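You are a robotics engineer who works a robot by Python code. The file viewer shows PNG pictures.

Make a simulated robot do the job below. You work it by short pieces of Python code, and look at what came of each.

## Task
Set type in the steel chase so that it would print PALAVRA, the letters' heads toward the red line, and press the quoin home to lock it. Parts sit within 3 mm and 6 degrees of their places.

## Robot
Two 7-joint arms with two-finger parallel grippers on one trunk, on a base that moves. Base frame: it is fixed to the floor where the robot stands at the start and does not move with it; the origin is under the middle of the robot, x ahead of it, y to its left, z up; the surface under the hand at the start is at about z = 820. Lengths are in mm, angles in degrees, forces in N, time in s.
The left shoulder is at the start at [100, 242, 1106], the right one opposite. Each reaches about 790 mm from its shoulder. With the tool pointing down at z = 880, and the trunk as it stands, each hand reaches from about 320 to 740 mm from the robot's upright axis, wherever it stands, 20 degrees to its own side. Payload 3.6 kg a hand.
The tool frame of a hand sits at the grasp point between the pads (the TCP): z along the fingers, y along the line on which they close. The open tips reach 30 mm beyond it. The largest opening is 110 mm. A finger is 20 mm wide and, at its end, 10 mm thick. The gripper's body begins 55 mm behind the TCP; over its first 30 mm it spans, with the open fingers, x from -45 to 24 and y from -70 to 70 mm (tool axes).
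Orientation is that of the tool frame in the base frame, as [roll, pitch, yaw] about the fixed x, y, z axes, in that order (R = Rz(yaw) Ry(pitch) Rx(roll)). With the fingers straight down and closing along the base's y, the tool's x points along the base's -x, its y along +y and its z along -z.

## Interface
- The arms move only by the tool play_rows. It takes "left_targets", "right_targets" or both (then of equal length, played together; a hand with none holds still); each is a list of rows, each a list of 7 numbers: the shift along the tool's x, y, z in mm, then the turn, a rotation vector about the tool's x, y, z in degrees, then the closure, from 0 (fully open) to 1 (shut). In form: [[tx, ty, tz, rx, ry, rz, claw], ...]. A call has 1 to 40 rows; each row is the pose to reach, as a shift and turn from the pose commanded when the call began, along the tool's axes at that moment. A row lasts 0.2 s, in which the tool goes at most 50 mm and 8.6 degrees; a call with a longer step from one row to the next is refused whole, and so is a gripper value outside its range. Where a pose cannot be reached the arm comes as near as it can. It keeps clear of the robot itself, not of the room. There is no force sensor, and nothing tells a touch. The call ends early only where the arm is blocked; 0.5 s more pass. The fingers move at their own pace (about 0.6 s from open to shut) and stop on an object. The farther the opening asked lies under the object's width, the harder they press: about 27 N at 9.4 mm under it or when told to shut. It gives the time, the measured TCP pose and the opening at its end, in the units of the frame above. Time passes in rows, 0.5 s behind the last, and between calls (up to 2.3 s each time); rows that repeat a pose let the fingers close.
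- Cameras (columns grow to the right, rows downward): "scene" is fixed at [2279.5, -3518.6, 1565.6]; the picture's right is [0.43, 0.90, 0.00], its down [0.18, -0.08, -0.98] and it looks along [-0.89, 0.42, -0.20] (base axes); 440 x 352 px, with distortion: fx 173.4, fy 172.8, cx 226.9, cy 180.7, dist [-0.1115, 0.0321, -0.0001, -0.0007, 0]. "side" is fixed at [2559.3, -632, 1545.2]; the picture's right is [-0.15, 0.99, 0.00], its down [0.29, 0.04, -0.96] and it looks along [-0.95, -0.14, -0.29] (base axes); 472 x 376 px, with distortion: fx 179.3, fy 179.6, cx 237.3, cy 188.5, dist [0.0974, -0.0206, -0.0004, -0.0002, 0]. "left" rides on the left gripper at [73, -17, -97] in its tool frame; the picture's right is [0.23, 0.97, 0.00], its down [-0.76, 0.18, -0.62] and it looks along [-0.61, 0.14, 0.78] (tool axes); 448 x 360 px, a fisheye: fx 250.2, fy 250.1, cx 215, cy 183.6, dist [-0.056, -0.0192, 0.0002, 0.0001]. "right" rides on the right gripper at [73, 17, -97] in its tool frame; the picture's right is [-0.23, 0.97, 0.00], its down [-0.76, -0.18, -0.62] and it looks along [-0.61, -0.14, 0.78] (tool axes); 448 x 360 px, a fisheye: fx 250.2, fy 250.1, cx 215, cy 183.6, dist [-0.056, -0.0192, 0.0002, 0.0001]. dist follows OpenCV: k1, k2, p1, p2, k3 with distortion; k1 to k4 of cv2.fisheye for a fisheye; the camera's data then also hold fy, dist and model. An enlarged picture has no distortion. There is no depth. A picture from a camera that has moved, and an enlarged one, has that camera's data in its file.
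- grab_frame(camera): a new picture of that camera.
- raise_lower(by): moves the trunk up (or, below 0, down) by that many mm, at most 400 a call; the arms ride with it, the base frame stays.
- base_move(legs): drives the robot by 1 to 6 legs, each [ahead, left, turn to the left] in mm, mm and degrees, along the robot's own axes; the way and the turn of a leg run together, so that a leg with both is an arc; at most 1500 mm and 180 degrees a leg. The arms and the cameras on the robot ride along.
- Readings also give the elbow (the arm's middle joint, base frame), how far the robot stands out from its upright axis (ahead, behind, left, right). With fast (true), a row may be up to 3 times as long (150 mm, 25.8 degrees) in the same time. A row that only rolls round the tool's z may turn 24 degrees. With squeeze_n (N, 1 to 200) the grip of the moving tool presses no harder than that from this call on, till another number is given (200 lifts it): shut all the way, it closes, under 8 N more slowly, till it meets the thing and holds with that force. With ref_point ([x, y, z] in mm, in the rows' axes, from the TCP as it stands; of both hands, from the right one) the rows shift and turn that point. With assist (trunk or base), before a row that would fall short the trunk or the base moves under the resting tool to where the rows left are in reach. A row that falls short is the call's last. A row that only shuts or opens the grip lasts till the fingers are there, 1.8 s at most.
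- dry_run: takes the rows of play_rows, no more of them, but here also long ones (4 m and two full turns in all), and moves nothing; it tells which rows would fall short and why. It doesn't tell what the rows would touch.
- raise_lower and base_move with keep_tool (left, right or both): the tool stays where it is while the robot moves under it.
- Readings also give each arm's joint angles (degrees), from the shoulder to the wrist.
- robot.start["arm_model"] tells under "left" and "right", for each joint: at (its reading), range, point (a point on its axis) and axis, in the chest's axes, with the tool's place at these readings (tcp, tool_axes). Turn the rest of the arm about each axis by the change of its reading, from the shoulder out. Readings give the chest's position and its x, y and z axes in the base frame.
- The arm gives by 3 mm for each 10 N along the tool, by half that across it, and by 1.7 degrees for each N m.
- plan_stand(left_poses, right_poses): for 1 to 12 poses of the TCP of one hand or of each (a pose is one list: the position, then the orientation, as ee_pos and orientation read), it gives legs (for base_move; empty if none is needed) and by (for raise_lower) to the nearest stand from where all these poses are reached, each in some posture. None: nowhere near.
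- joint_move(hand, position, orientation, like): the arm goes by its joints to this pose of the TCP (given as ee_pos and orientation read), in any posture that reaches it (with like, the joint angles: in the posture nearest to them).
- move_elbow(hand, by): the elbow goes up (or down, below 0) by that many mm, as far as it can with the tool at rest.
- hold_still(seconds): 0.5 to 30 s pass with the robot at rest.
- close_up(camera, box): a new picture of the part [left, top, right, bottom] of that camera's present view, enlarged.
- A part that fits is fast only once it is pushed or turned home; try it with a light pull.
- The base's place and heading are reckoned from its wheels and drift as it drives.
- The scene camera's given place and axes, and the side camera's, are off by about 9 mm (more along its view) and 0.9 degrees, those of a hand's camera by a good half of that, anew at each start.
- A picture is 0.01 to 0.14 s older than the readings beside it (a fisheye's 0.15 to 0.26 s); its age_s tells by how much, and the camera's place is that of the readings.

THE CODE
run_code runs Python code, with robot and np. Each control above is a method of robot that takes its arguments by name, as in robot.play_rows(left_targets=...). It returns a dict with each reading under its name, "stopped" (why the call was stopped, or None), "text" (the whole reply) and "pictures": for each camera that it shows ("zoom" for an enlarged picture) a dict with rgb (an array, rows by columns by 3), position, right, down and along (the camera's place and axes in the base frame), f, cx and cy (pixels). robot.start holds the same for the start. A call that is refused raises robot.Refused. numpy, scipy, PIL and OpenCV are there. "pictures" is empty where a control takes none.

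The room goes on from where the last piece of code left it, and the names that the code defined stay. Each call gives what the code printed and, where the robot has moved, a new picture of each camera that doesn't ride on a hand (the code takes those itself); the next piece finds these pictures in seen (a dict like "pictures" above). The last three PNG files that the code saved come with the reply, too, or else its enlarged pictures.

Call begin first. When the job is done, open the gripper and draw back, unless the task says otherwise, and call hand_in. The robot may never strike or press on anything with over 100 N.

Request:
begin()

```text
The code runs in /workdir/runs/start0.
time: 0.0
left_ee_pos: [398.1, 270.2, 1085.5]
left_orientation: [-180.0, 0.0, -179.8]
left_width: 110.1
left_joint angles: [134.7, 62.0, -92.4, 121.5, 163.8, -130.4, 109.8]
left_elbow: [247.7, 503.4, 1197.1]
right_ee_pos: [448.4, -149.8, 1126.0]
right_orientation: [-180.0, -0.1, 180.0]
right_width: 110.1
right_joint angles: [137.7, 36.6, -94.3, 103.8, -101.6, 123.1, -154.1]
right_elbow: [322.9, -403.4, 1257.6]
trunk travel left (down, up): [-224.0, 540.0]
robot x, y, heading: [-0.7, 0.3, -0.2]
stands out: [504.0, 273.0, 568.0, 468.0]
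chest position: [81.5, 0.8, 1110.3]
chest axes: [[0.9744, 0.0, -0.225], [0.0, 1.0, -0.0001], [0.225, 0.0001, 0.9744]]
at 0 s; pictures: scene, side
```

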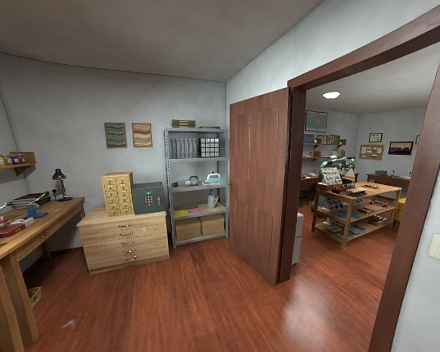

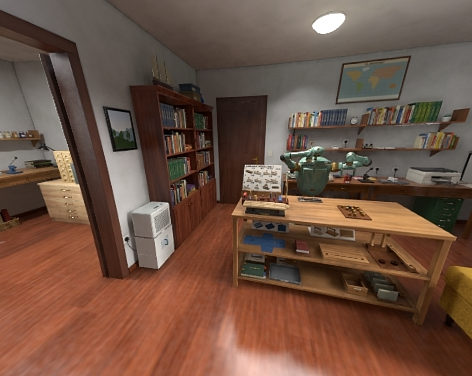

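```python
from PIL import Image
import cv2
def save(p,name,scale=2):
    im=Image.fromarray(np.asarray(p['rgb']).astype(np.uint8))
    if scale!=1: im=im.resize((int(im.width*scale),int(im.height*scale)),Image.LANCZOS)
    im.save(name)
r=robot.grab_frame(camera='left'); L0=r['pictures']['left']; save(L0,'l.png')
print({k:v for k,v in L0.items() if k!='rgb'})
r=robot.grab_frame(camera='right'); R0=r['pictures']['right']; save(R0,'r.png')
r=robot.close_up(camera='side',box=[230,140,390,260]); save(r['pictures']['zoom'],'z.png',1)
print(r['text'])
print(robot.start['arm_model'])
```

```text
{'position': array([ 325.5,  253.7, 1182.1]), 'right': array([-0.2271,  0.9738, -0.001 ]), 'down': array([0.762 , 0.1784, 0.6225]), 'along': array([ 0.6064,  0.1406, -0.7826]), 'f': 250.2, 'cx': 215.0, 'cy': 183.6, 'fy': 250.1, 'dist': array([-0.056 , -0.0192,  0.0002,  0.0001]), 'model': 'fisheye', 'age_s': 0.211}
3.10 times; it has an f, cx and cy of its own
{'left': {'at': [134.7, 61.95, -92.36, 121.54, 163.84, -130.39, 109.82], 'range': [[-66.0, 170.0], [-23.0, 147.0], [-147.0, 147.0], [2.0, 144.0], [-164.0, 164.0], [-164.0, 164.0], [-172.0, 172.0]], 'point': [[19.3, 173.6, 0.2], [19.3, 241.6, 0.2], [50.6, 324.2, 31.2], [142.6, 503.3, 120.7], [196.3, 438.6, 168.4], [271.5, 269.8, 233.2], [283.9, 269.8, 179.6]], 'axis': [[0.0, -1.0, -0.0001], [-0.7038, -0.0001, 0.7104], [-0.334, -0.8825, -0.331], [0.6774, 0.0194, -0.7354], [-0.3839, 0.8621, -0.3308], [-0.9066, 0.293, 0.3037], [-0.2253, 0.0002, 0.9743]], 'slides': [False, False, False, False, False, False, False], 'tcp': [314.3, 269.7, 48.1], 'tool_axes': [[-0.9743, -0.0009, -0.2253], [-0.0009, 1.0, -0.0004], [0.2253, -0.0002, -0.9743]]}, 'right': {'at': [137.66, 36.58, -94.33, 103.77, -101.63, 123.14, -154.09], 'range': [[-66.0, 170.0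], [-23.0, 147.0], [-147.0, 147.0], [2.0, 144.0], [-164.0, 164.0], [-164.0, 164.0], [-172.0, 172.0]], 'point': [[19.3, -173.7, 0.1], [19.3, -241.8, 0.1], [69.9, -297.6, 55.7], [201.2, -404.4, 196.7], [248.7, -331.0, 238.0], [310.2, -150.9, 284.3], [322.5, -150.9, 230.7]], 'axis': [[0.0, -1.0, -0.0001], [0.7396, 0.0001, -0.6731], [0.5405, -0.596, 0.5938], [-0.7072, 0.0606, 0.7045], [0.3141, 0.9195, 0.2363], [-0.2567, 0.7787, -0.5724], [0.2246, 0.0, -0.9745]], 'slides': [False, False, False, False, False, False, False], 'tcp': [352.8, -150.9, 99.2], 'tool_axes': [[-0.9745, -0.0003, -0.2246], [-0.0003, 1.0, -0.0001], [0.2246, 0.0, -0.9745]]}}
at 0 s; pictures: l.png, r.png, z.png
```

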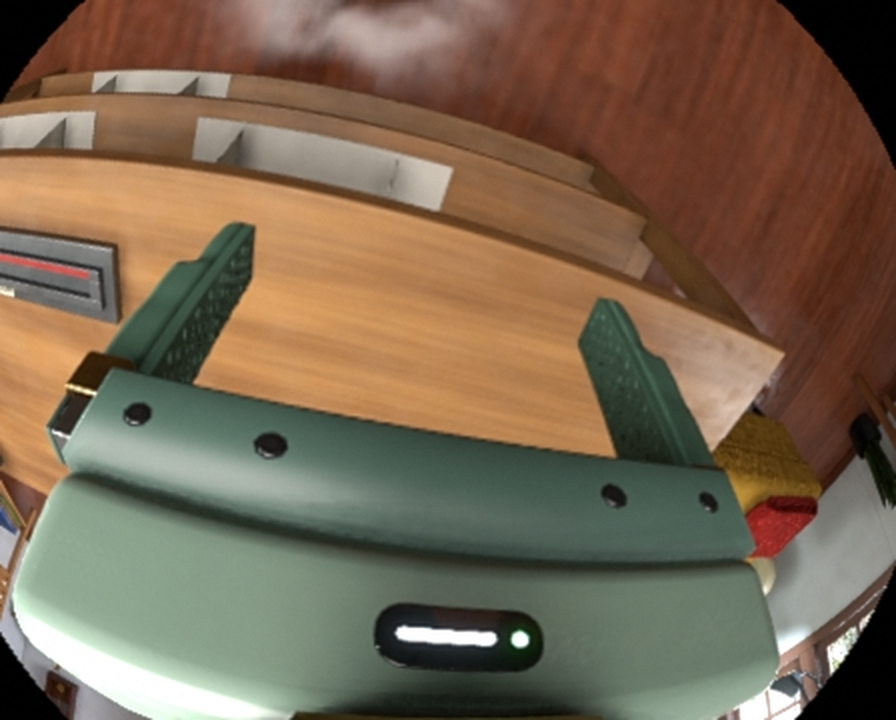

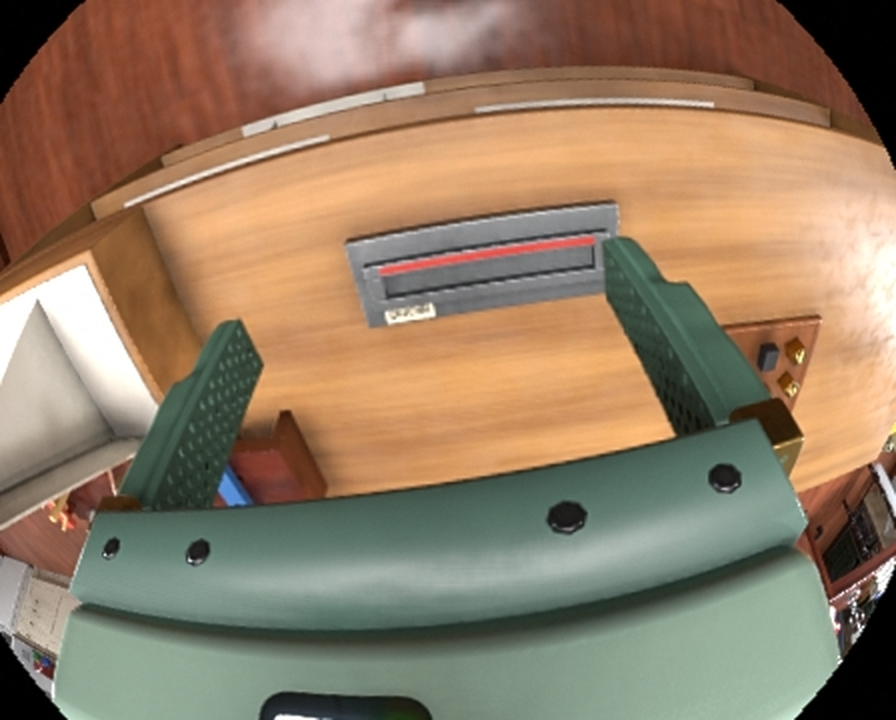

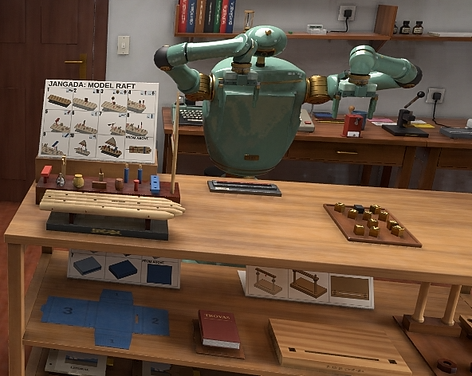

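```python
from scipy.spatial.transform import Rotation as Rot
def ray(p,u,v):
    x=(u-p['cx'])/p['f']; y=(v-p['cy'])/p.get('fy',p['f'])
    if p.get('model')=='fisheye':
        k=p['dist']; td=np.hypot(x,y); t=td
        for _ in range(20):
            t=td/(1+k[0]*t**2+k[1]*t**4+k[2]*t**6+k[3]*t**8)
        s=np.sin(t)/max(td,1e-9)
        d=np.array([x*s,y*s,np.cos(t)])
    else:
        d=np.array([x,y,1.]); 
        if 'dist' in p and p['dist'] is not None and np.any(p['dist']):
            q=cv2.undistortPoints(np.array([[[x,y]]],float),np.eye(3),np.array(p['dist'],float))[0,0]; d=np.array([q[0],q[1],1.])
        d/=np.linalg.norm(d)
    return d[0]*np.array(p['right'])+d[1]*np.array(p['down'])+d[2]*np.array(p['along'])
def onz(p,u,v,z):
    d=ray(p,u,v); o=np.array(p['position']); return o+d*(z-o[2])/d[2]
def proj(p,P):
    P=np.asarray(P,float)-np.array(p['position'])
    X=P@np.array(p['right']); Y=P@np.array(p['down']); Z=P@np.array(p['along'])
    if p.get('model')=='fisheye':
        r=np.hypot(X,Y); t=np.arctan2(r,Z); k=p['dist']
        td=t*(1+k[0]*t**2+k[1]*t**4+k[2]*t**6+k[3]*t**8)
        s=td/np.maximum(r,1e-9)
        return np.stack([p['cx']+p['f']*X*s,p['cy']+p.get('fy',p['f'])*Y*s],-1)
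    return np.stack([p['cx']+p['f']*X/Z,p['cy']+p.get('fy',p['f'])*Y/Z],-1)
def ortho(p,x0,x1,y0,y1,z,s=4):
    # top view: up = +x, left = +y ; s px per mm
    xs=x1-(np.arange(int((x1-x0)*s))+.5)/s; ys=y1-(np.arange(int((y1-y0)*s))+.5)/s
    X,Y=np.meshgrid(xs,ys,indexing='ij')
    uv=proj(p,np.stack([X,Y,np.full_like(X,z)],-1)).astype(np.float32)
    return cv2.remap(np.asarray(p['rgb']).astype(np.uint8),uv[...,0],uv[...,1],cv2.INTER_CUBIC)
def grid(im,x0,x1,y0,y1,s,step=20):
    im=im.copy()
    for x in range(int(np.ceil(x0/step))*step,int(x1)+1,step):
        r=int(round((x1-x)*s)); cv2.line(im,(0,r),(10,r),(0,255,255),1); cv2.putText(im,str(x),(12,r+4),cv2.FONT_HERSHEY_SIMPLEX,0.4,(0,255,255),1)
    for y in range(int(np.ceil(y0/step))*step,int(y1)+1,step):
        c=int(round((y1-y)*s)); cv2.line(im,(c,0),(c,10),(0,255,255),1); cv2.putText(im,str(y),(c-12,22),cv2.FONT_HERSHEY_SIMPLEX,0.4,(0,255,255),1)
    return im
def sortho(p,name,x0,x1,y0,y1,z,s=4,step=20):
    Image.fromarray(grid(ortho(p,x0,x1,y0,y1,z,s),x0,x1,y0,y1,s,step)).save(name)
for u,v in [(346,242),(616,202),(368,327),(820,316),(768,355)]:
    print(onz(R0,u/2,v/2,820))
r=robot.close_up(camera='right',box=[160,80,320,180]); Z=r['pictures']['zoom']; save(Z,'z.png',2); print({k:v for k,v in Z.items() if k!='rgb'}, Z['rgb'].shape)
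r=robot.close_up(camera='side',box=[325,195,385,235]); save(r['pictures']['zoom'],'z2.png',2)
r=robot.close_up(camera='side',box=[285,185,345,225]); save(r['pictures']['zoom'],'z3.png',2)
```

```text
[ 532.31014579 -246.51751141  820.        ]
[542.55873318  -2.57389863 820.        ]
[ 624.82340076 -253.864162    820.        ]
[719.64595654 298.08237367 820.        ]
[764.88078149 210.07832505 820.        ]
{'position': array([ 374.7, -133.1, 1224.5]), 'right': array([0.2277, 0.9737, 0.    ]), 'down': array([ 0.7624, -0.1784,  0.622 ]), 'along': array([ 0.6056, -0.1416, -0.783 ]), 'f': 611.9, 'cx': 147.4, 'cy': 376.4, 'age_s': 0.2} (448, 448, 3)
at 0 s; pictures: z.png, z2.png, z3.png
```

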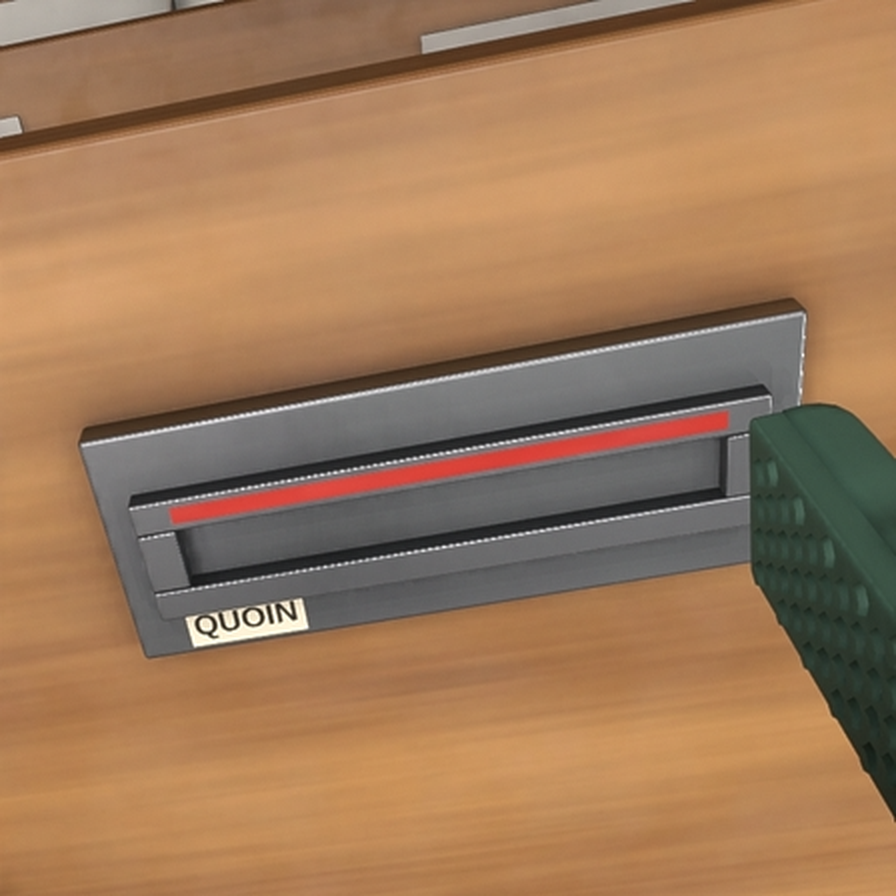

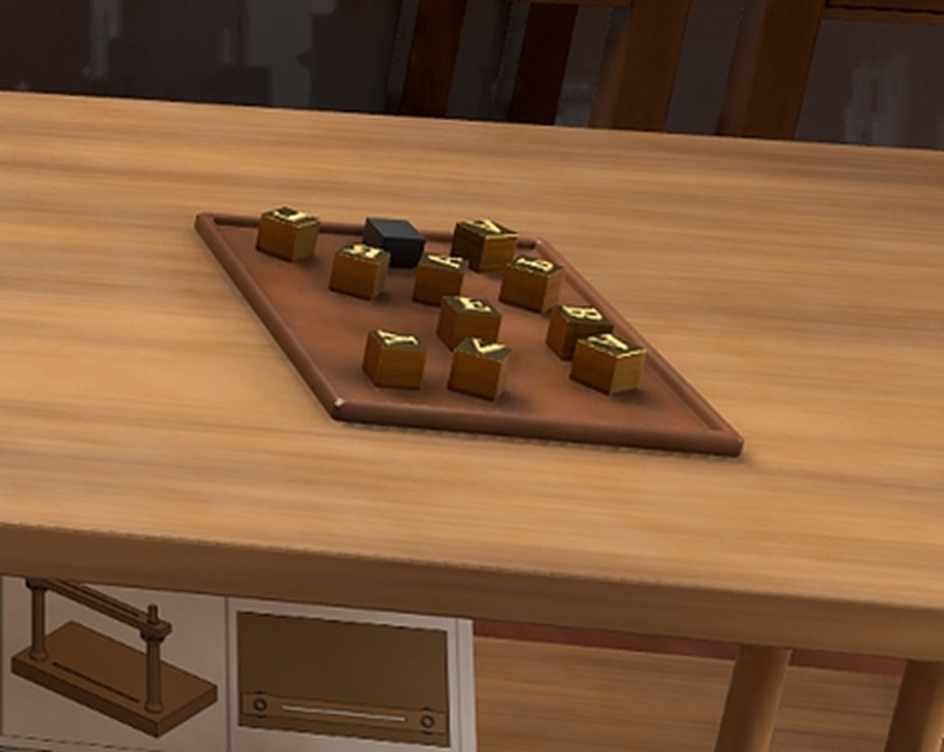

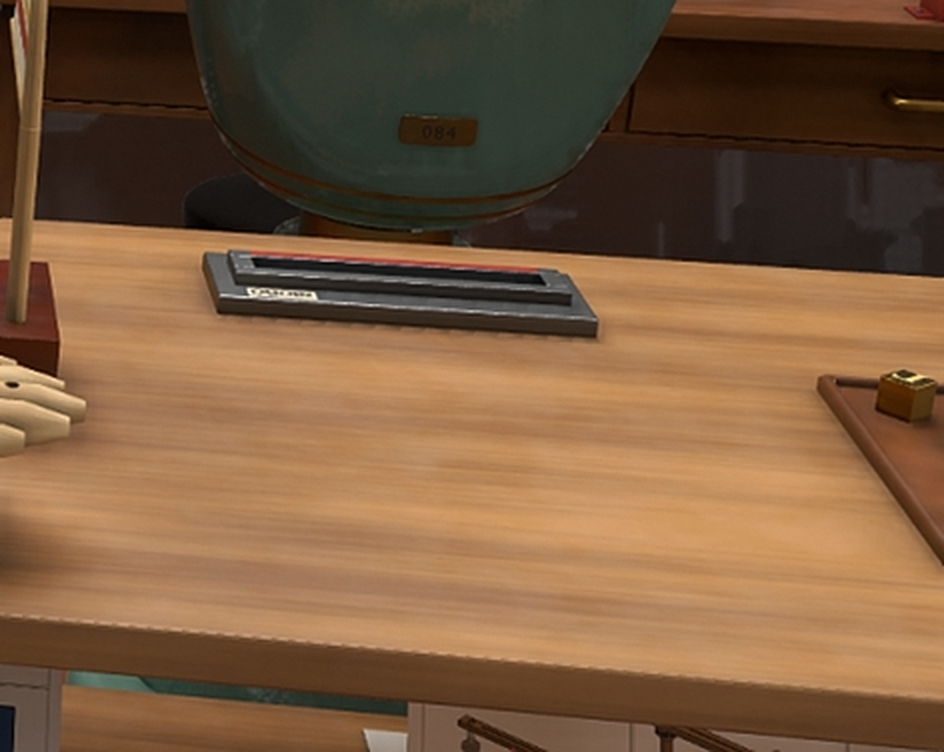

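```python
ST={}
def upd(r):
    for k,v in r.items():
        if k not in('pictures','text'): ST[k]=v
    return r
upd(robot.start)
print(ST.keys())
def pose(h):
    return np.array(ST[h+'_ee_pos'],float), Rot.from_euler('xyz',ST[h+'_orientation'],degrees=True)
def Rdown(yaw=0,tilt=0):
    # yaw about base z from the standard pose; tilt>0 : fingers point forward (along the tool's -x)
    return Rot.from_euler('z',yaw,degrees=True)*Rot.from_euler('y',-tilt,degrees=True)*Rot.from_matrix(np.diag([-1.,1,-1]))
GR={'left':0.,'right':0.}
def mkrows(h,way,step=40,astep=7,hold=0):
    p0,R0_=pose(h); rows=[]; pc,Rc=p0,R0_
    for w in way:
        p=np.array(w[0],float); R=w[1] if w[1] is not None else Rc; g=w[2] if len(w)>2 else GR[h]
        rv=(Rc.inv()*R).as_rotvec()
        n=max(1,int(np.ceil(max(np.linalg.norm(p-pc)/step,np.degrees(np.linalg.norm(rv))/astep))))
        for i in range(1,n+1):
            pp=pc+(p-pc)*i/n; RR=Rc*Rot.from_rotvec(rv*i/n)
            rows.append(list(R0_.inv().apply(pp-p0))+list((R0_.inv()*RR).as_rotvec(degrees=True))+[g])
        pc,Rc=p,R
    rows+= [rows[-1]]*hold
    return [[float(x) for x in r] for r in rows]
def brief(h):
    print(h,np.round(ST[h+'_ee_pos'],1),np.round(ST[h+'_orientation'],1),'w',ST[h+'_width'],'j',ST[h+'_joint angles'] if h+'_joint angles' in ST else '', 'stopped',ST.get('stopped'))
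def go(h,way,step=40,astep=7,hold=0,v=True,**kw):
    rows=mkrows(h,way,step,astep,hold)
    r=upd(robot.play_rows(**{h+'_targets':rows},**kw)); GR[h]=rows[-1][6]
    if v or r['stopped']: brief(h)
    return r
def dry(h,way):
    r=robot.dry_run(**{h+'_targets':mkrows(h,way,200,30)}); print(r['text']); return r
def eul(R): return [float(x) for x in R.as_euler('xyz',degrees=True)]
for x in (700,780,860,940,1000):
    print(x,robot.plan_stand(left_poses=[[x,250,850]+eul(Rdown())])['text'])
dry('left',[([700,250,1050],Rdown(0,20))])
```

```text
dict_keys(['stopped', 'time', 'left_ee_pos', 'left_orientation', 'left_width', 'left_joint angles', 'left_elbow', 'right_ee_pos', 'right_orientation', 'right_width', 'right_joint angles', 'right_elbow', 'trunk travel left (down, up)', 'robot x, y, heading', 'stands out', 'chest position', 'chest axes', 'arm_model'])
700 legs: [[75.0, 0.0, 0.0]]
by: -100.0
780 legs: [[150.0, 0.0, 0.0], [0.0, 0.0, -15.0]]
by: 0.0
860 legs: [[150.0, 75.0, 0.0], [0.0, 0.0, -15.0]]
by: -200.0
940 legs: [[150.0, 75.0, 0.0], [0.0, 0.0, -30.0]]
by: -200.0
1000 legs: [[150.0, 225.0, 0.0], [0.0, 0.0, -60.0]]
by: -100.0
every row is in reach
at 0 s; pictures: scene, side
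```

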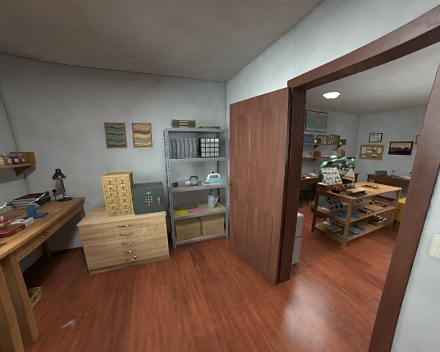

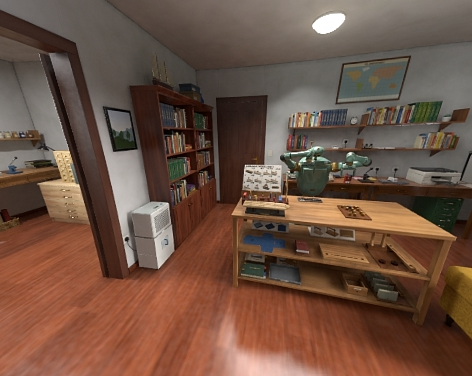

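```python
go('left',[([760,250,1050],Rdown(0,25))])
r=robot.grab_frame(camera='left'); L1=r['pictures']['left']; save(L1,'l.png')
sortho(L1,'o.png',400,1100,-300,500,825,1.3,50)
print(ST)
```

```text
left [ 761.   248.2 1050.6] [179.9  24.9 179.8] w 110.1 j [109.6, 16.0, -72.3, 33.6, 100.2, -98.8, 46.3] stopped None
{'stopped': None, 'time': 3.1, 'left_ee_pos': [761.0, 248.2, 1050.6], 'left_orientation': [179.9, 24.9, 179.8], 'left_width': 110.1, 'left_joint angles': [109.6, 16.0, -72.3, 33.6, 100.2, -98.8, 46.3], 'left_elbow': [402.3, 299.8, 1151.2], 'right_ee_pos': [448.3, -149.9, 1125.8], 'right_orientation': [-180.0, -0.1, 180.0], 'right_width': 110.1, 'right_joint angles': [137.5, 36.6, -94.4, 103.8, -101.6, 123.1, -154.0], 'right_elbow': [321.6, -406.5, 1259.1], 'trunk travel left (down, up)': [-224.0, 540.0], 'robot x, y, heading': [-0.7, 0.3, -0.2], 'stands out': [782.0, 273.0, 370.0, 468.0], 'chest position': [81.3, 1.4, 1111.2], 'chest axes': [[0.9745, 0.0, -0.2244], [0.0, 1.0, 0.0], [0.2244, 0.0, 0.9745]], 'arm_model': {'left': {'at': [134.7, 61.95, -92.36, 121.54, 163.84, -130.39, 109.82], 'range': [[-66.0, 170.0], [-23.0, 147.0], [-147.0, 147.0], [2.0, 144.0], [-164.0, 164.0], [-164.0, 164.0], [-172.0, 172.0]], 'point': [[19.3, 173.6, 0.2], [19.3, 241.6, 0.2], [50.6, 324.2, 31.2], [142.6, 503.3, 120.7], [196.3, 438.6, 168.4], [271.5, 269.8, 233.2], [283.9, 269.8, 179.6]], 'axis': [[0.0, -1.0, -0.0001], [-0.7038, -0.0001, 0.7104], [-0.334, -0.8825, -0.331], [0.6774, 0.0194, -0.7354], [-0.3839, 0.8621, -0.3308], [-0.9066, 0.293, 0.3037], [-0.2253, 0.0002, 0.9743]], 'slides': [False, False, False, False, False, False, False], 'tcp': [314.3, 269.7, 48.1], 'tool_axes': [[-0.9743, -0.0009, -0.2253], [-0.0009, 1.0, -0.0004], [0.2253, -0.0002, -0.9743]]}, 'right':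 {'at': [137.66, 36.58, -94.33, 103.77, -101.63, 123.14, -154.09], 'range': [[-66.0, 170.0], [-23.0, 147.0], [-147.0, 147.0], [2.0, 144.0], [-164.0, 164.0], [-164.0, 164.0], [-172.0, 172.0]], 'point': [[19.3, -173.7, 0.1], [19.3, -241.8, 0.1], [69.9, -297.6, 55.7], [201.2, -404.4, 196.7], [248.7, -331.0, 238.0], [310.2, -150.9, 284.3], [322.5, -150.9, 230.7]], 'axis': [[0.0, -1.0, -0.0001], [0.7396, 0.0001, -0.6731], [0.5405, -0.596, 0.5938], [-0.7072, 0.0606, 0.7045], [0.3141, 0.9195, 0.2363], [-0.2567, 0.7787, -0.5724], [0.2246, 0.0, -0.9745]], 'slides': [False, False, False, False, False, False, False], 'tcp': [352.8, -150.9, 99.2], 'tool_axes': [[-0.9745, -0.0003, -0.2246], [-0.0003, 1.0, -0.0001], [0.2246, 0.0, -0.9745]]}}, "left joints allow a turn about the tool's z of": [220.0, -120.0]}
at 3 s; pictures: scene, side, l.png, o.png
```

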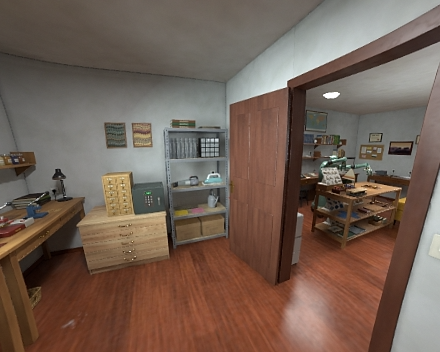

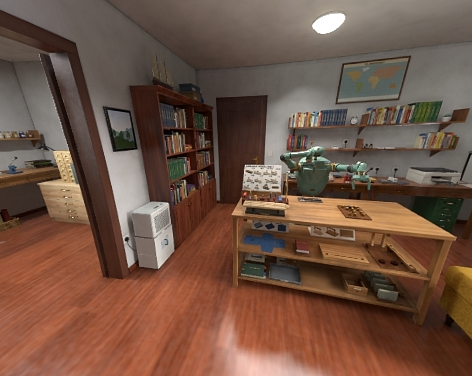

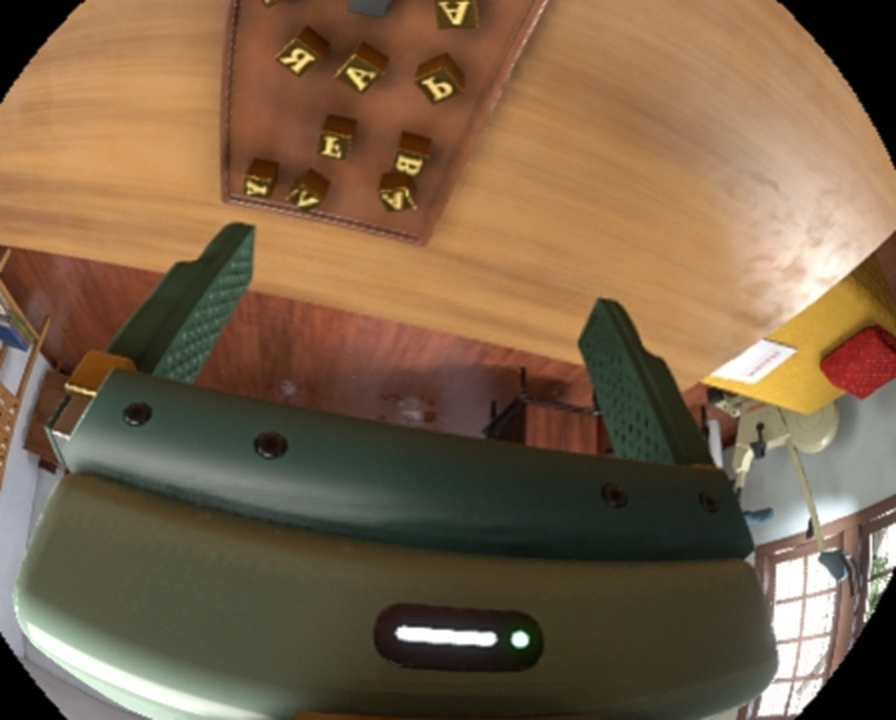

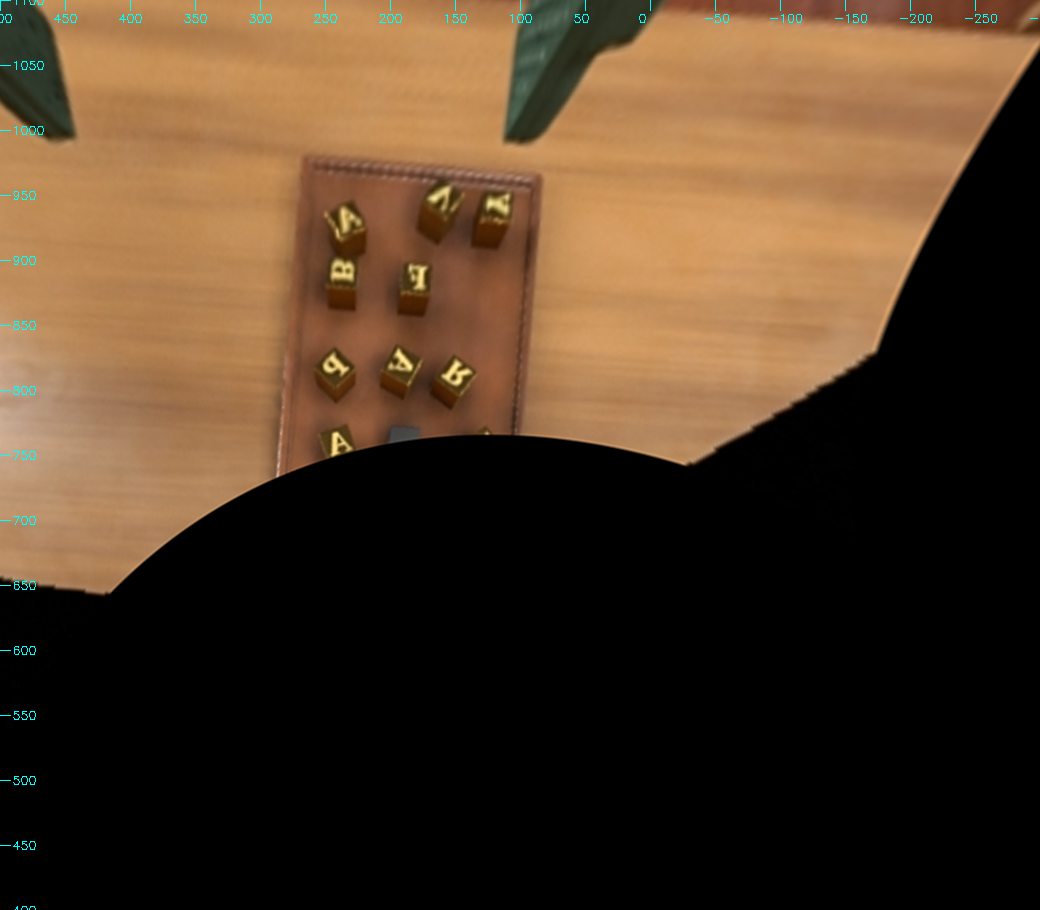

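```python
dry('left',[([740,200,1040],Rdown(0,5))])
go('left',[([740,200,1040],Rdown(0,5))])
r=robot.grab_frame(camera='left'); L2=r['pictures']['left']; save(L2,'l.png')
uv=proj(L2,[[700,100,830],[700,290,830],[975,90,830],[975,270,830]]); print(uv)
```

```text
left hand would fall short: row 1 (row 1: the arm is stretched; short by 35.0 mm and 14.0 degrees; no clear posture reaches the last pose from here; it does with the base 100.0 mm ahead and 0.0 to the left; it does with the tool turned by [0.0, -30.0, 0.0] degrees about the base axes; with assist the robot looks for a place from which the rows are in reach)
left [ 751.5  234.  1047.5] [-179.8   18.4  180. ] w 110.1 j [112.6, 4.0, -67.3, 10.9, 99.0, -103.1, 38.1] stopped None
[[125.69738785 -19.81629785]
 [288.19290733   5.9434599 ]
 [118.00296853 132.03527607]
 [217.4093959  149.60588094]]
at 4 s; pictures: scene, side, l.png
```

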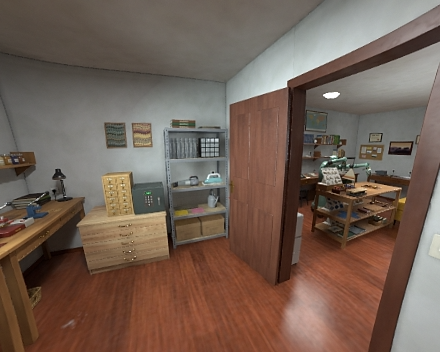

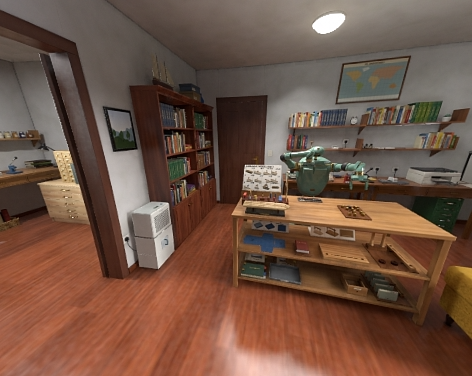

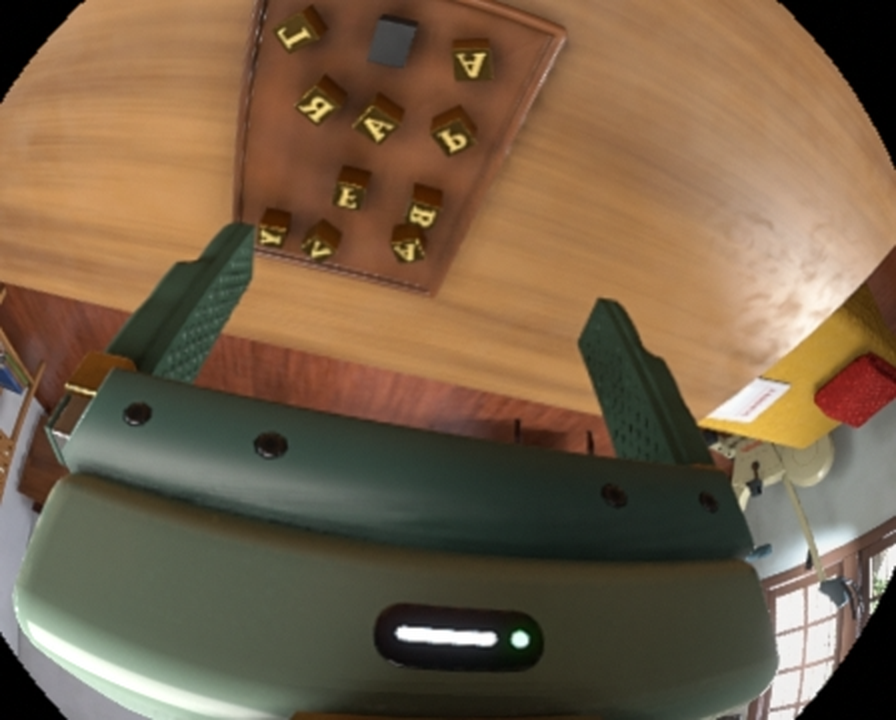

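```python
def zoom(cam,box):
    r=robot.close_up(camera=cam,box=[int(b) for b in box]); return r['pictures']['zoom']
Z1=zoom('left',[125,0,255,80]); save(Z1,'z1.png',2)
Z2=zoom('left',[120,60,230,150]); save(Z2,'z2.png',2)
print(Z1['rgb'].shape)
Zs=zoom('left',[110,0,280,160])
sortho(Zs,'o.png',690,990,70,310,845,3.5,20)
```

```text
(448, 448, 3)
at 4 s; pictures: z1.png, z2.png, o.png
```

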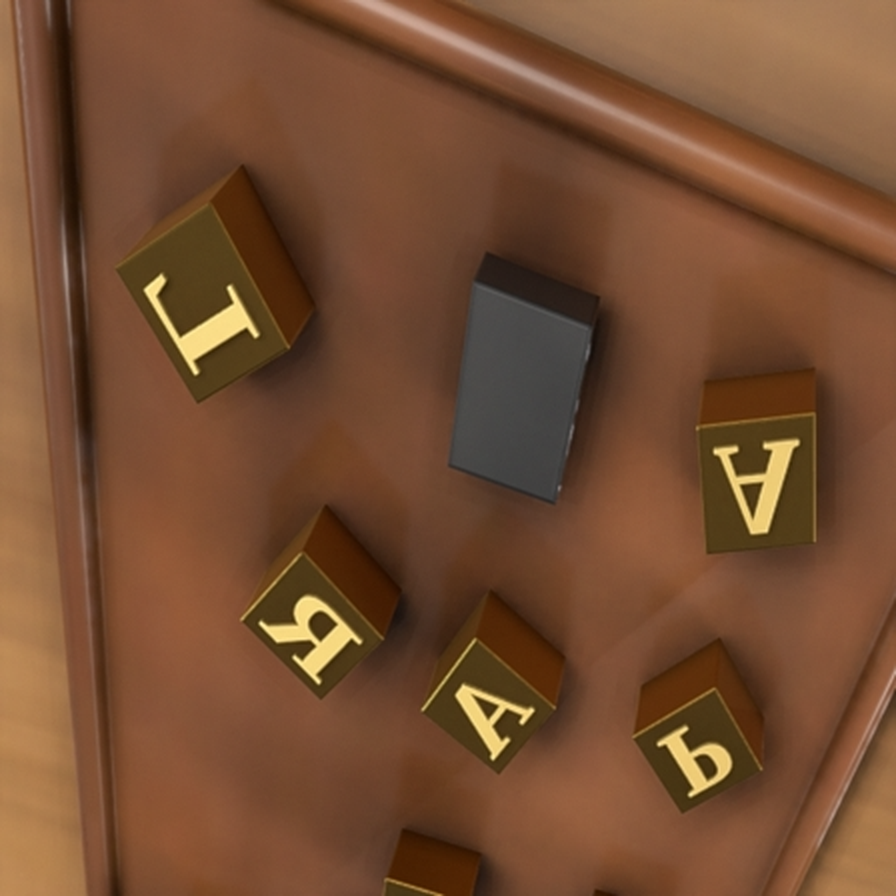

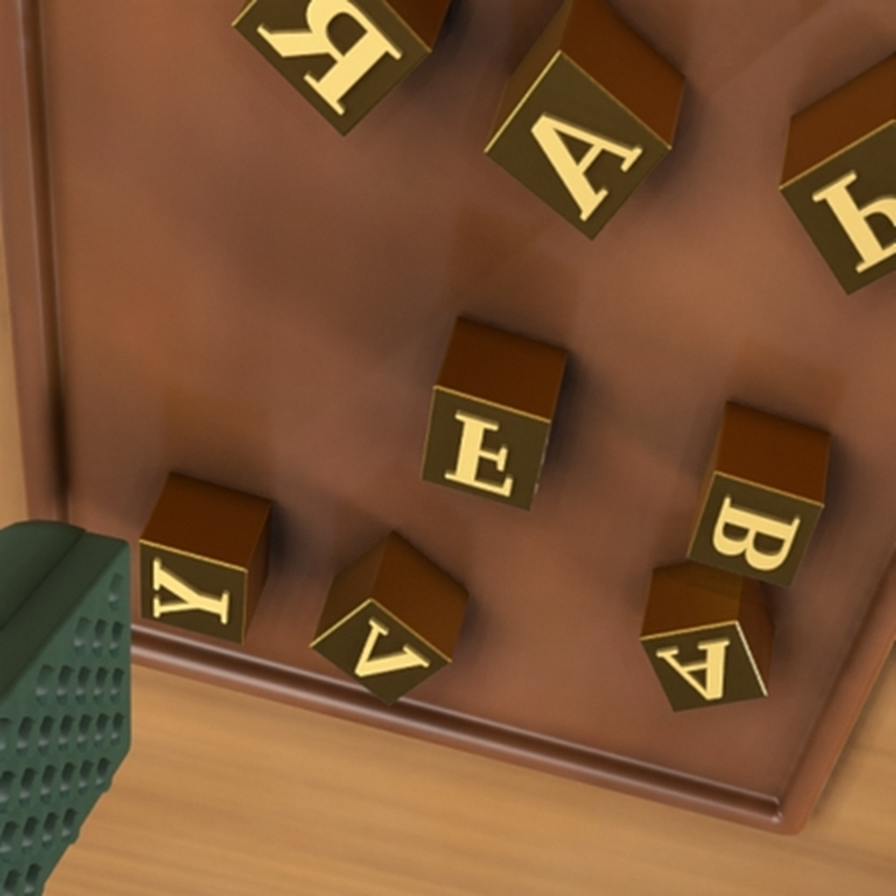

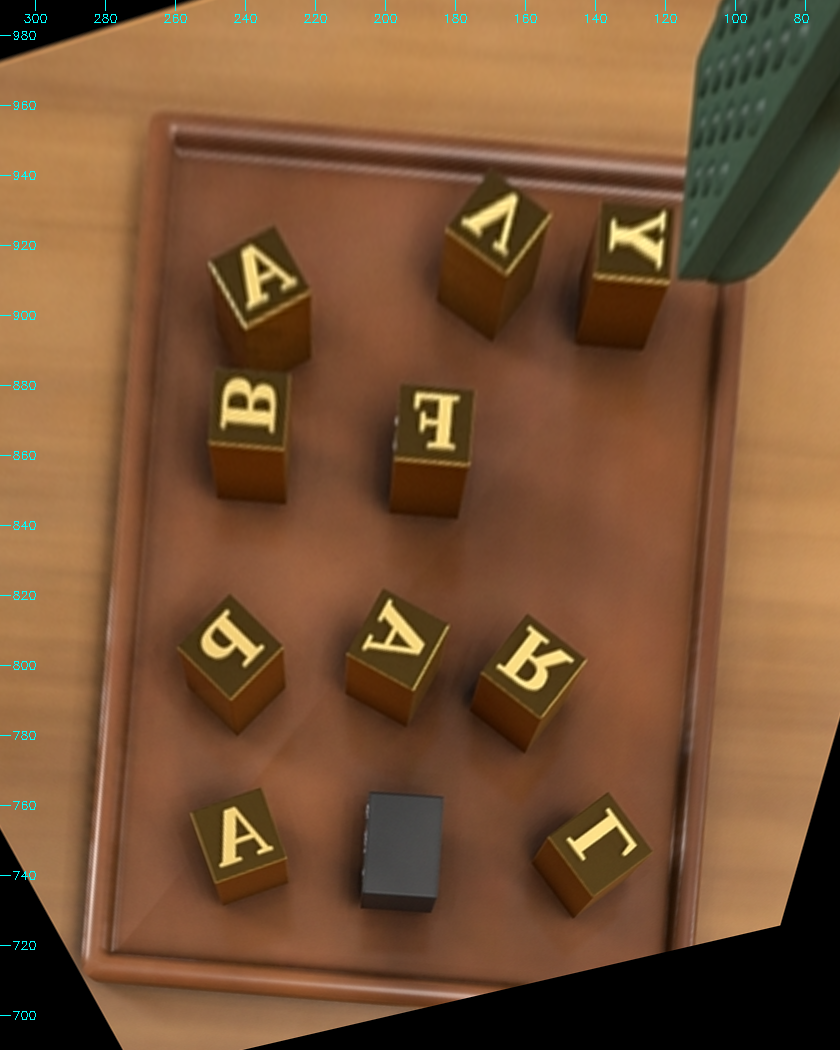

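```python
for u,v in [(145,207),(400,122),(600,108),(830,125)]:
    print('edge',onz(R0,u/2,v/2,820).round())
go('left',[([600,250,1070],Rdown(0,0))])
dry('right',[([400,-150,1080],Rdown(0,-40))])
```

```text
edge [ 434. -428.  820.]
edge [ 438. -173.  820.]
edge [453.  -7. 820.]
edge [463. 284. 820.]
left [ 600.2  249.6 1068.5] [179.8   0.3 179.8] w 110.1 j [116.0, 34.7, -82.0, 71.7, 147.6, -137.9, 90.7] stopped None
every row is in reach
at 6 s; pictures: scene, side
```

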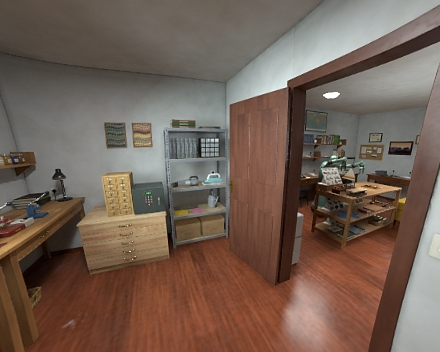

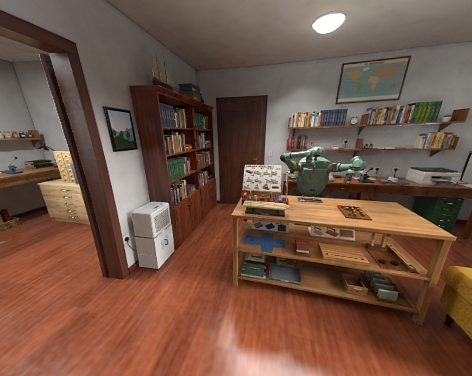

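```python
go('right',[([400,-150,1080],Rdown(0,-40))])
r=robot.grab_frame(camera='right'); R1=r['pictures']['right']; save(R1,'r.png')
print(R1['position'],ST['stands out'])
```

```text
right [ 399.6 -151.1 1081.8] [-179.9  -40.  -179.9] w 110.1 j [128.0, 32.9, -101.8, 95.4, -86.8, 139.7, -167.1] stopped None
[ 406.  -134.  1202.9] [650.0, 273.0, 465.0, 457.0]
at 7 s; pictures: scene, side, r.png
```

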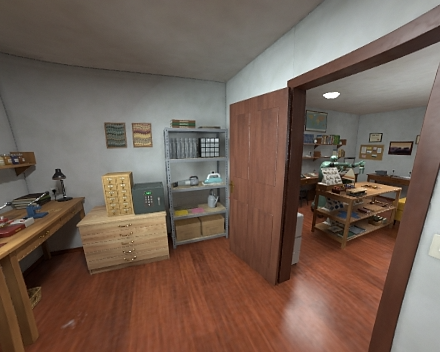

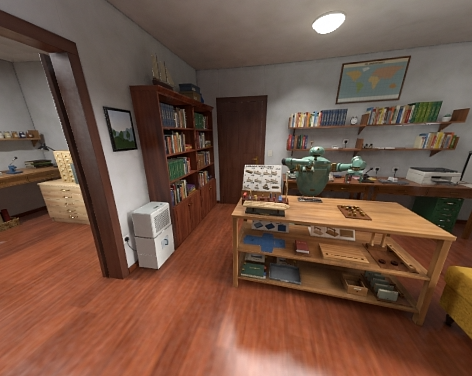

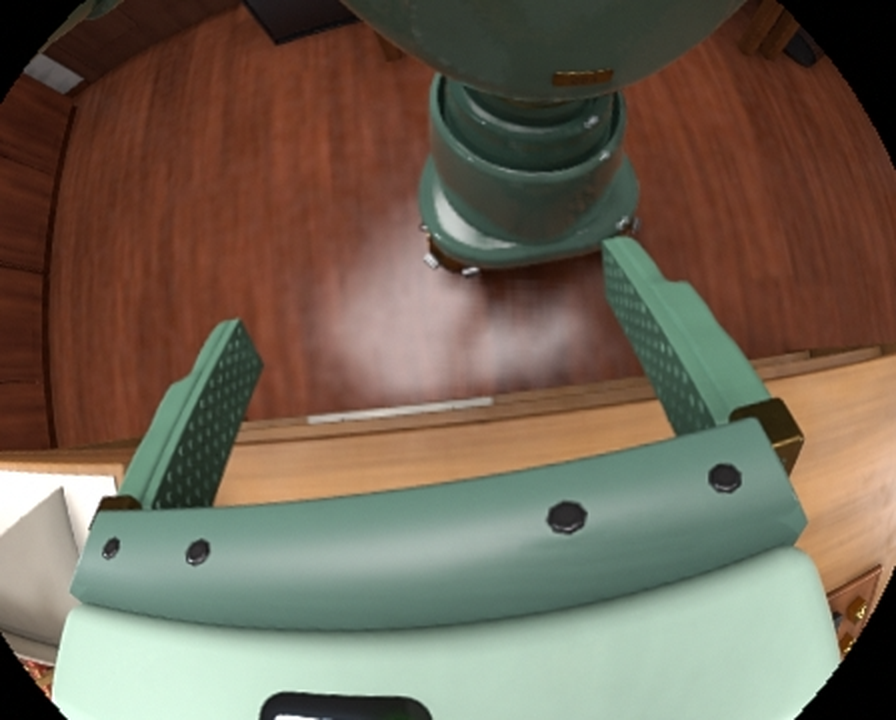

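```python
for u,v,z in [(468,275,60),(540,262,150),(636,228,60),(540,243,250),(540,170,500),(420,420,820),(620,405,820),(400,407,550)]:
    print(onz(R1,u/2,v/2,z).round())
P=[[915,236,865]+eul(Rdown(-60)),[927,168,865]+eul(Rdown(53)),[750,139,865]+eul(Rdown(49)),[575,-40,870]+eul(Rdown(88)),[568,-210,870]+eul(Rdown(88))]
print(robot.plan_stand(left_poses=P)['text'])
print(robot.plan_stand(left_poses=P[:3])['text'])
print(robot.plan_stand(left_poses=P[3:])['text'])
print(robot.plan_stand(left_poses=P[:1])['text'])
print(robot.plan_stand(left_poses=P[1:2])['text'])
```

```text
[ 166. -175.   60.]
[186. -13. 150.]
[120. 253.  60.]
[169. -17. 250.]
[117. -20. 500.]
[ 430. -205.  820.]
[446. -48. 820.]
[ 426. -278.  550.]
legs: [[150.0, 75.0, 0.0], [0.0, 0.0, -30.0]]
by: -200.0
legs: [[150.0, 75.0, 0.0], [0.0, 0.0, -30.0]]
by: -200.0
legs: [[75.0, -75.0, 0.0], [0.0, 0.0, -15.0]]
by: 0.0
legs: [[150.0, 75.0, 0.0], [0.0, 0.0, -30.0]]
by: -200.0
legs: [[150.0, 75.0, 0.0], [0.0, 0.0, -30.0]]
by: -200.0
at 7 s; pictures: scene, side
```

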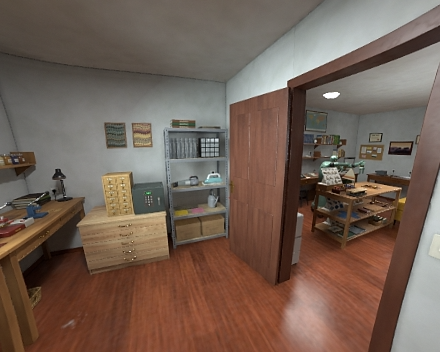

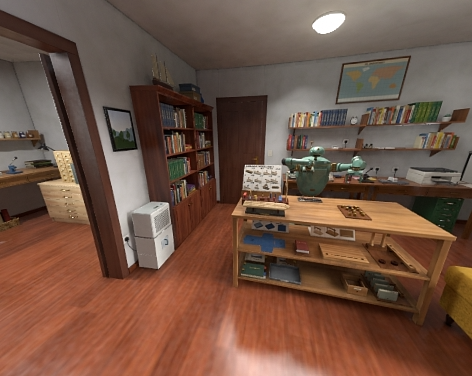

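```python
w=[([330,-230,1150],Rdown(0,0)),([230,-380,1150],Rdown(-40,0))]
dry('right',w)
```

```text
right hand would fall short: row 4 (row 4: joint 1, 6 at its end (1 is at the shoulder); short by 59.0 mm and 13.0 degrees; another posture of the arm reaches the last pose; with assist the robot looks for a place from which the rows are in reach)
at 7 s; pictures: scene, side
```

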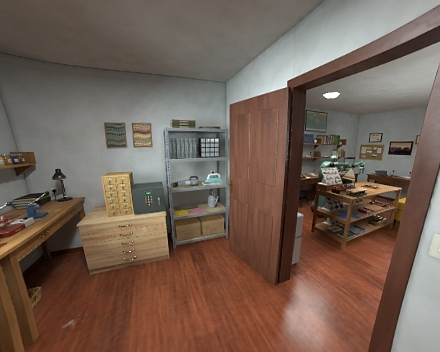

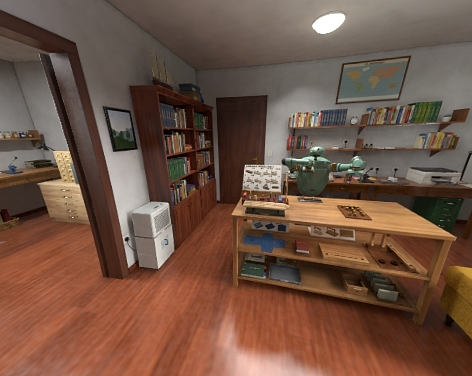

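```python
AM=robot.start['arm_model']
def fk(h,q,chest=None):
    m=AM[h]; R=np.eye(3); t=np.zeros(3); pts=[]
    for i in range(7):
        a=np.array(m['axis'][i]); a/=np.linalg.norm(a); p=np.array(m['point'][i])
        pts.append(R@p+t)
        Ri=Rot.from_rotvec(a*np.radians(q[i]-m['at'][i])).as_matrix()
        t=R@(p-Ri@p)+t; R=R@Ri
    tcp=R@np.array(m['tcp'])+t; Rt=R@np.array(m['tool_axes']).T
    cp,ca=chest if chest else (np.array(ST['chest position']),np.array(ST['chest axes']).T)
    return cp+ca@tcp, ca@Rt, [cp+ca@p for p in pts]
for h in('left','right'):
    p,R,pts=fk(h,ST[h+'_joint angles']); print(p.round(1),Rot.from_matrix(R).as_euler('xyz',degrees=True).round(1),ST[h+'_ee_pos'],pts[3].round())
for w in ([([400,-250,1120],Rdown(0,0)),([300,-400,1050],Rdown(-20,0))],[([400,-250,1120],Rdown(0,0)),([300,-450,1080],Rdown(0,10))],[([400,-250,1120],Rdown(0,0)),([320,-340,1080],Rdown(0,0)),([200,-480,1000],Rdown(0,0))]):
    dry('right',w)
```

```text
[ 599.2  248.  1070.7] [1.797e+02 1.000e-01 1.798e+02] [600.2, 249.5, 1068.9] [ 367.  394. 1170.]
[ 399.6 -151.6 1082.1] [-180.   -39.9  180. ] [399.6, -151.1, 1081.8] [ 355. -388. 1216.]
right hand would fall short: row 3 (row 3: joint 7 at its end (1 is at the shoulder); short by 42.0 mm and 4.0 degrees; another posture of the arm reaches the last pose; with assist the robot looks for a place from which the rows are in reach)
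right hand would fall short: row 3, 4 (row 3: joint 1, 7 at its end (1 is at the shoulder); short by 27.0 mm and 1.0 degrees; another posture of the arm reaches the last pose; with assist the robot looks for a place from which the rows are in reach)
right hand would fall short: row 3, 4, 5 (row 3: joint 1, 7 at its end (1 is at the shoulder); short by 18.0 mm and 0.0 degrees; another posture of the arm reaches the last pose; with assist the robot looks for a place from which the rows are in reach)
at 7 s; pictures: scene, side
```

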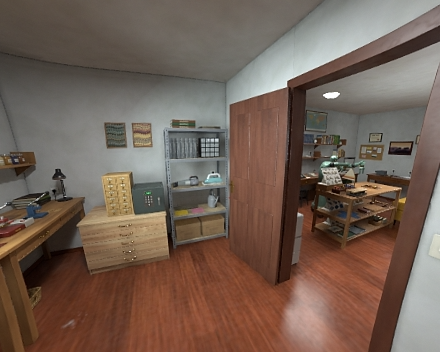

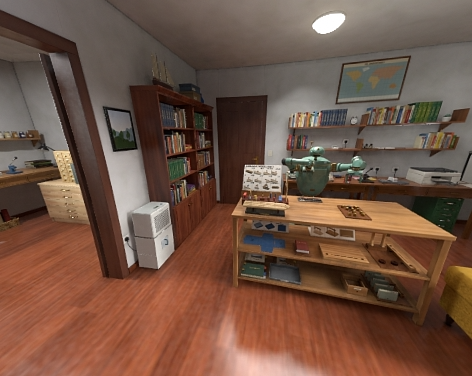

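```python
from scipy.optimize import least_squares
def ik(h,p,R,q0,chest=None,wq=0.02,margin=3):
    rg=np.array(AM[h]['range']); lo=rg[:,0]+margin; hi=rg[:,1]-margin
    q0=np.clip(np.array(q0,float),lo+.01,hi-.01)
    def f(q):
        pp,RR,_=fk(h,q,chest)
        return np.r_[pp-p,5*(Rot.from_matrix(RR)*R.inv()).as_rotvec(degrees=True),wq*(q-q0)]
    s=least_squares(f,q0,bounds=(lo,hi)); return s.x,np.linalg.norm(s.fun[:6])
for yaw in (-60,-30,30,60):
    q,e=ik('right',np.array([230,-420,1020]),Rdown(yaw),ST['right_joint angles']); print(yaw,q.round(),round(e,1))
for w in ([([400,-220,1090],Rdown(20,-10)),([330,-340,1050],Rdown(20,0)),([220,-450,1000],Rdown(0,0))],[([400,-220,1090],Rdown(-20,-10)),([330,-340,1050],Rdown(-50,0)),([220,-450,1000],Rdown(-70,0))]):
    dry('right',w)
```

```text
-60 [ 120.  114.  -73.  141. -132.  153. -153.] 11.3
-30 [  90.  120.  -54.  141. -109.  125. -169.] 11.3
30 [ 167.   68. -142.  141. -103.  109. -169.] 170.8
60 [ 157.   46. -144.  141. -100.   86. -169.] 242.6
right hand would fall short: row 2, 3, 4 (row 2: joint 7 at its end (1 is at the shoulder); short by 32.0 mm and 19.0 degrees; another posture of the arm reaches the last pose; with assist the robot looks for a place from which the rows are in reach)
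every row is in reach
at 7 s; pictures: scene, side
```

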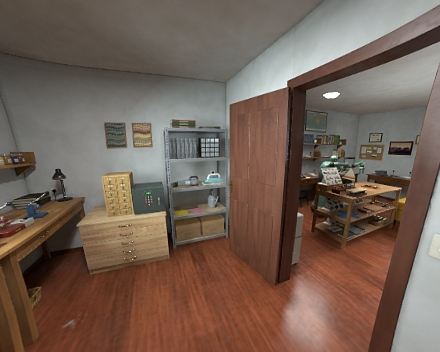

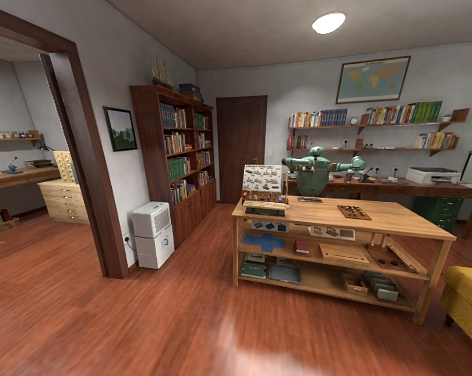

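```python
go('right',[([390,-220,1090],Rdown(-20,-10)),([310,-340,1060],Rdown(-50,0)),([200,-460,1020],Rdown(-70,0))])
print(ST['right_elbow'],ST['stands out'])
r=upd(robot.raise_lower(by=-100,keep_tool='left')); print(r['text'])
```

```text
right [ 200.5 -458.8 1018.9] [179.9   0.  109.7] w 110.1 j [113.9, 125.6, -69.5, 140.1, -132.0, 149.6, -153.8] stopped None
[-56.5, -508.5, 1089.3] [650.0, 273.0, 465.0, 578.0]
time: 12.9
left_ee_pos: [599.2, 249.2, 1071.3]
left_orientation: [179.6, 0.1, 179.8]
left_width: 110.1
left_joint angles: [134.4, 35.0, -89.0, 71.8, 163.8, -145.6, 97.9]
left_elbow: [376.4, 396.8, 1149.1]
left hand out of reach, approached as far as the arm can: row 1
right_ee_pos: [199.1, -459.0, 945.1]
right_orientation: [179.9, -0.1, 110.0]
right_width: 110.1
right_joint angles: [117.0, 133.4, -65.3, 142.2, -129.2, 149.0, -158.9]
right_elbow: [-60.5, -483.9, 1012.9]
trunk travel left (down, up): [-148.0, 615.0]
robot x, y, heading: [-0.7, 0.3, -0.2]
stands out: [650.0, 273.0, 463.0, 557.0]
chest position: [114.0, -1.1, 1033.7]
chest axes: [[0.9487, 0.0, -0.3161], [0.0, 1.0, 0.0001], [0.3161, -0.0001, 0.9487]]
at 13 s; pictures: scene, side
```

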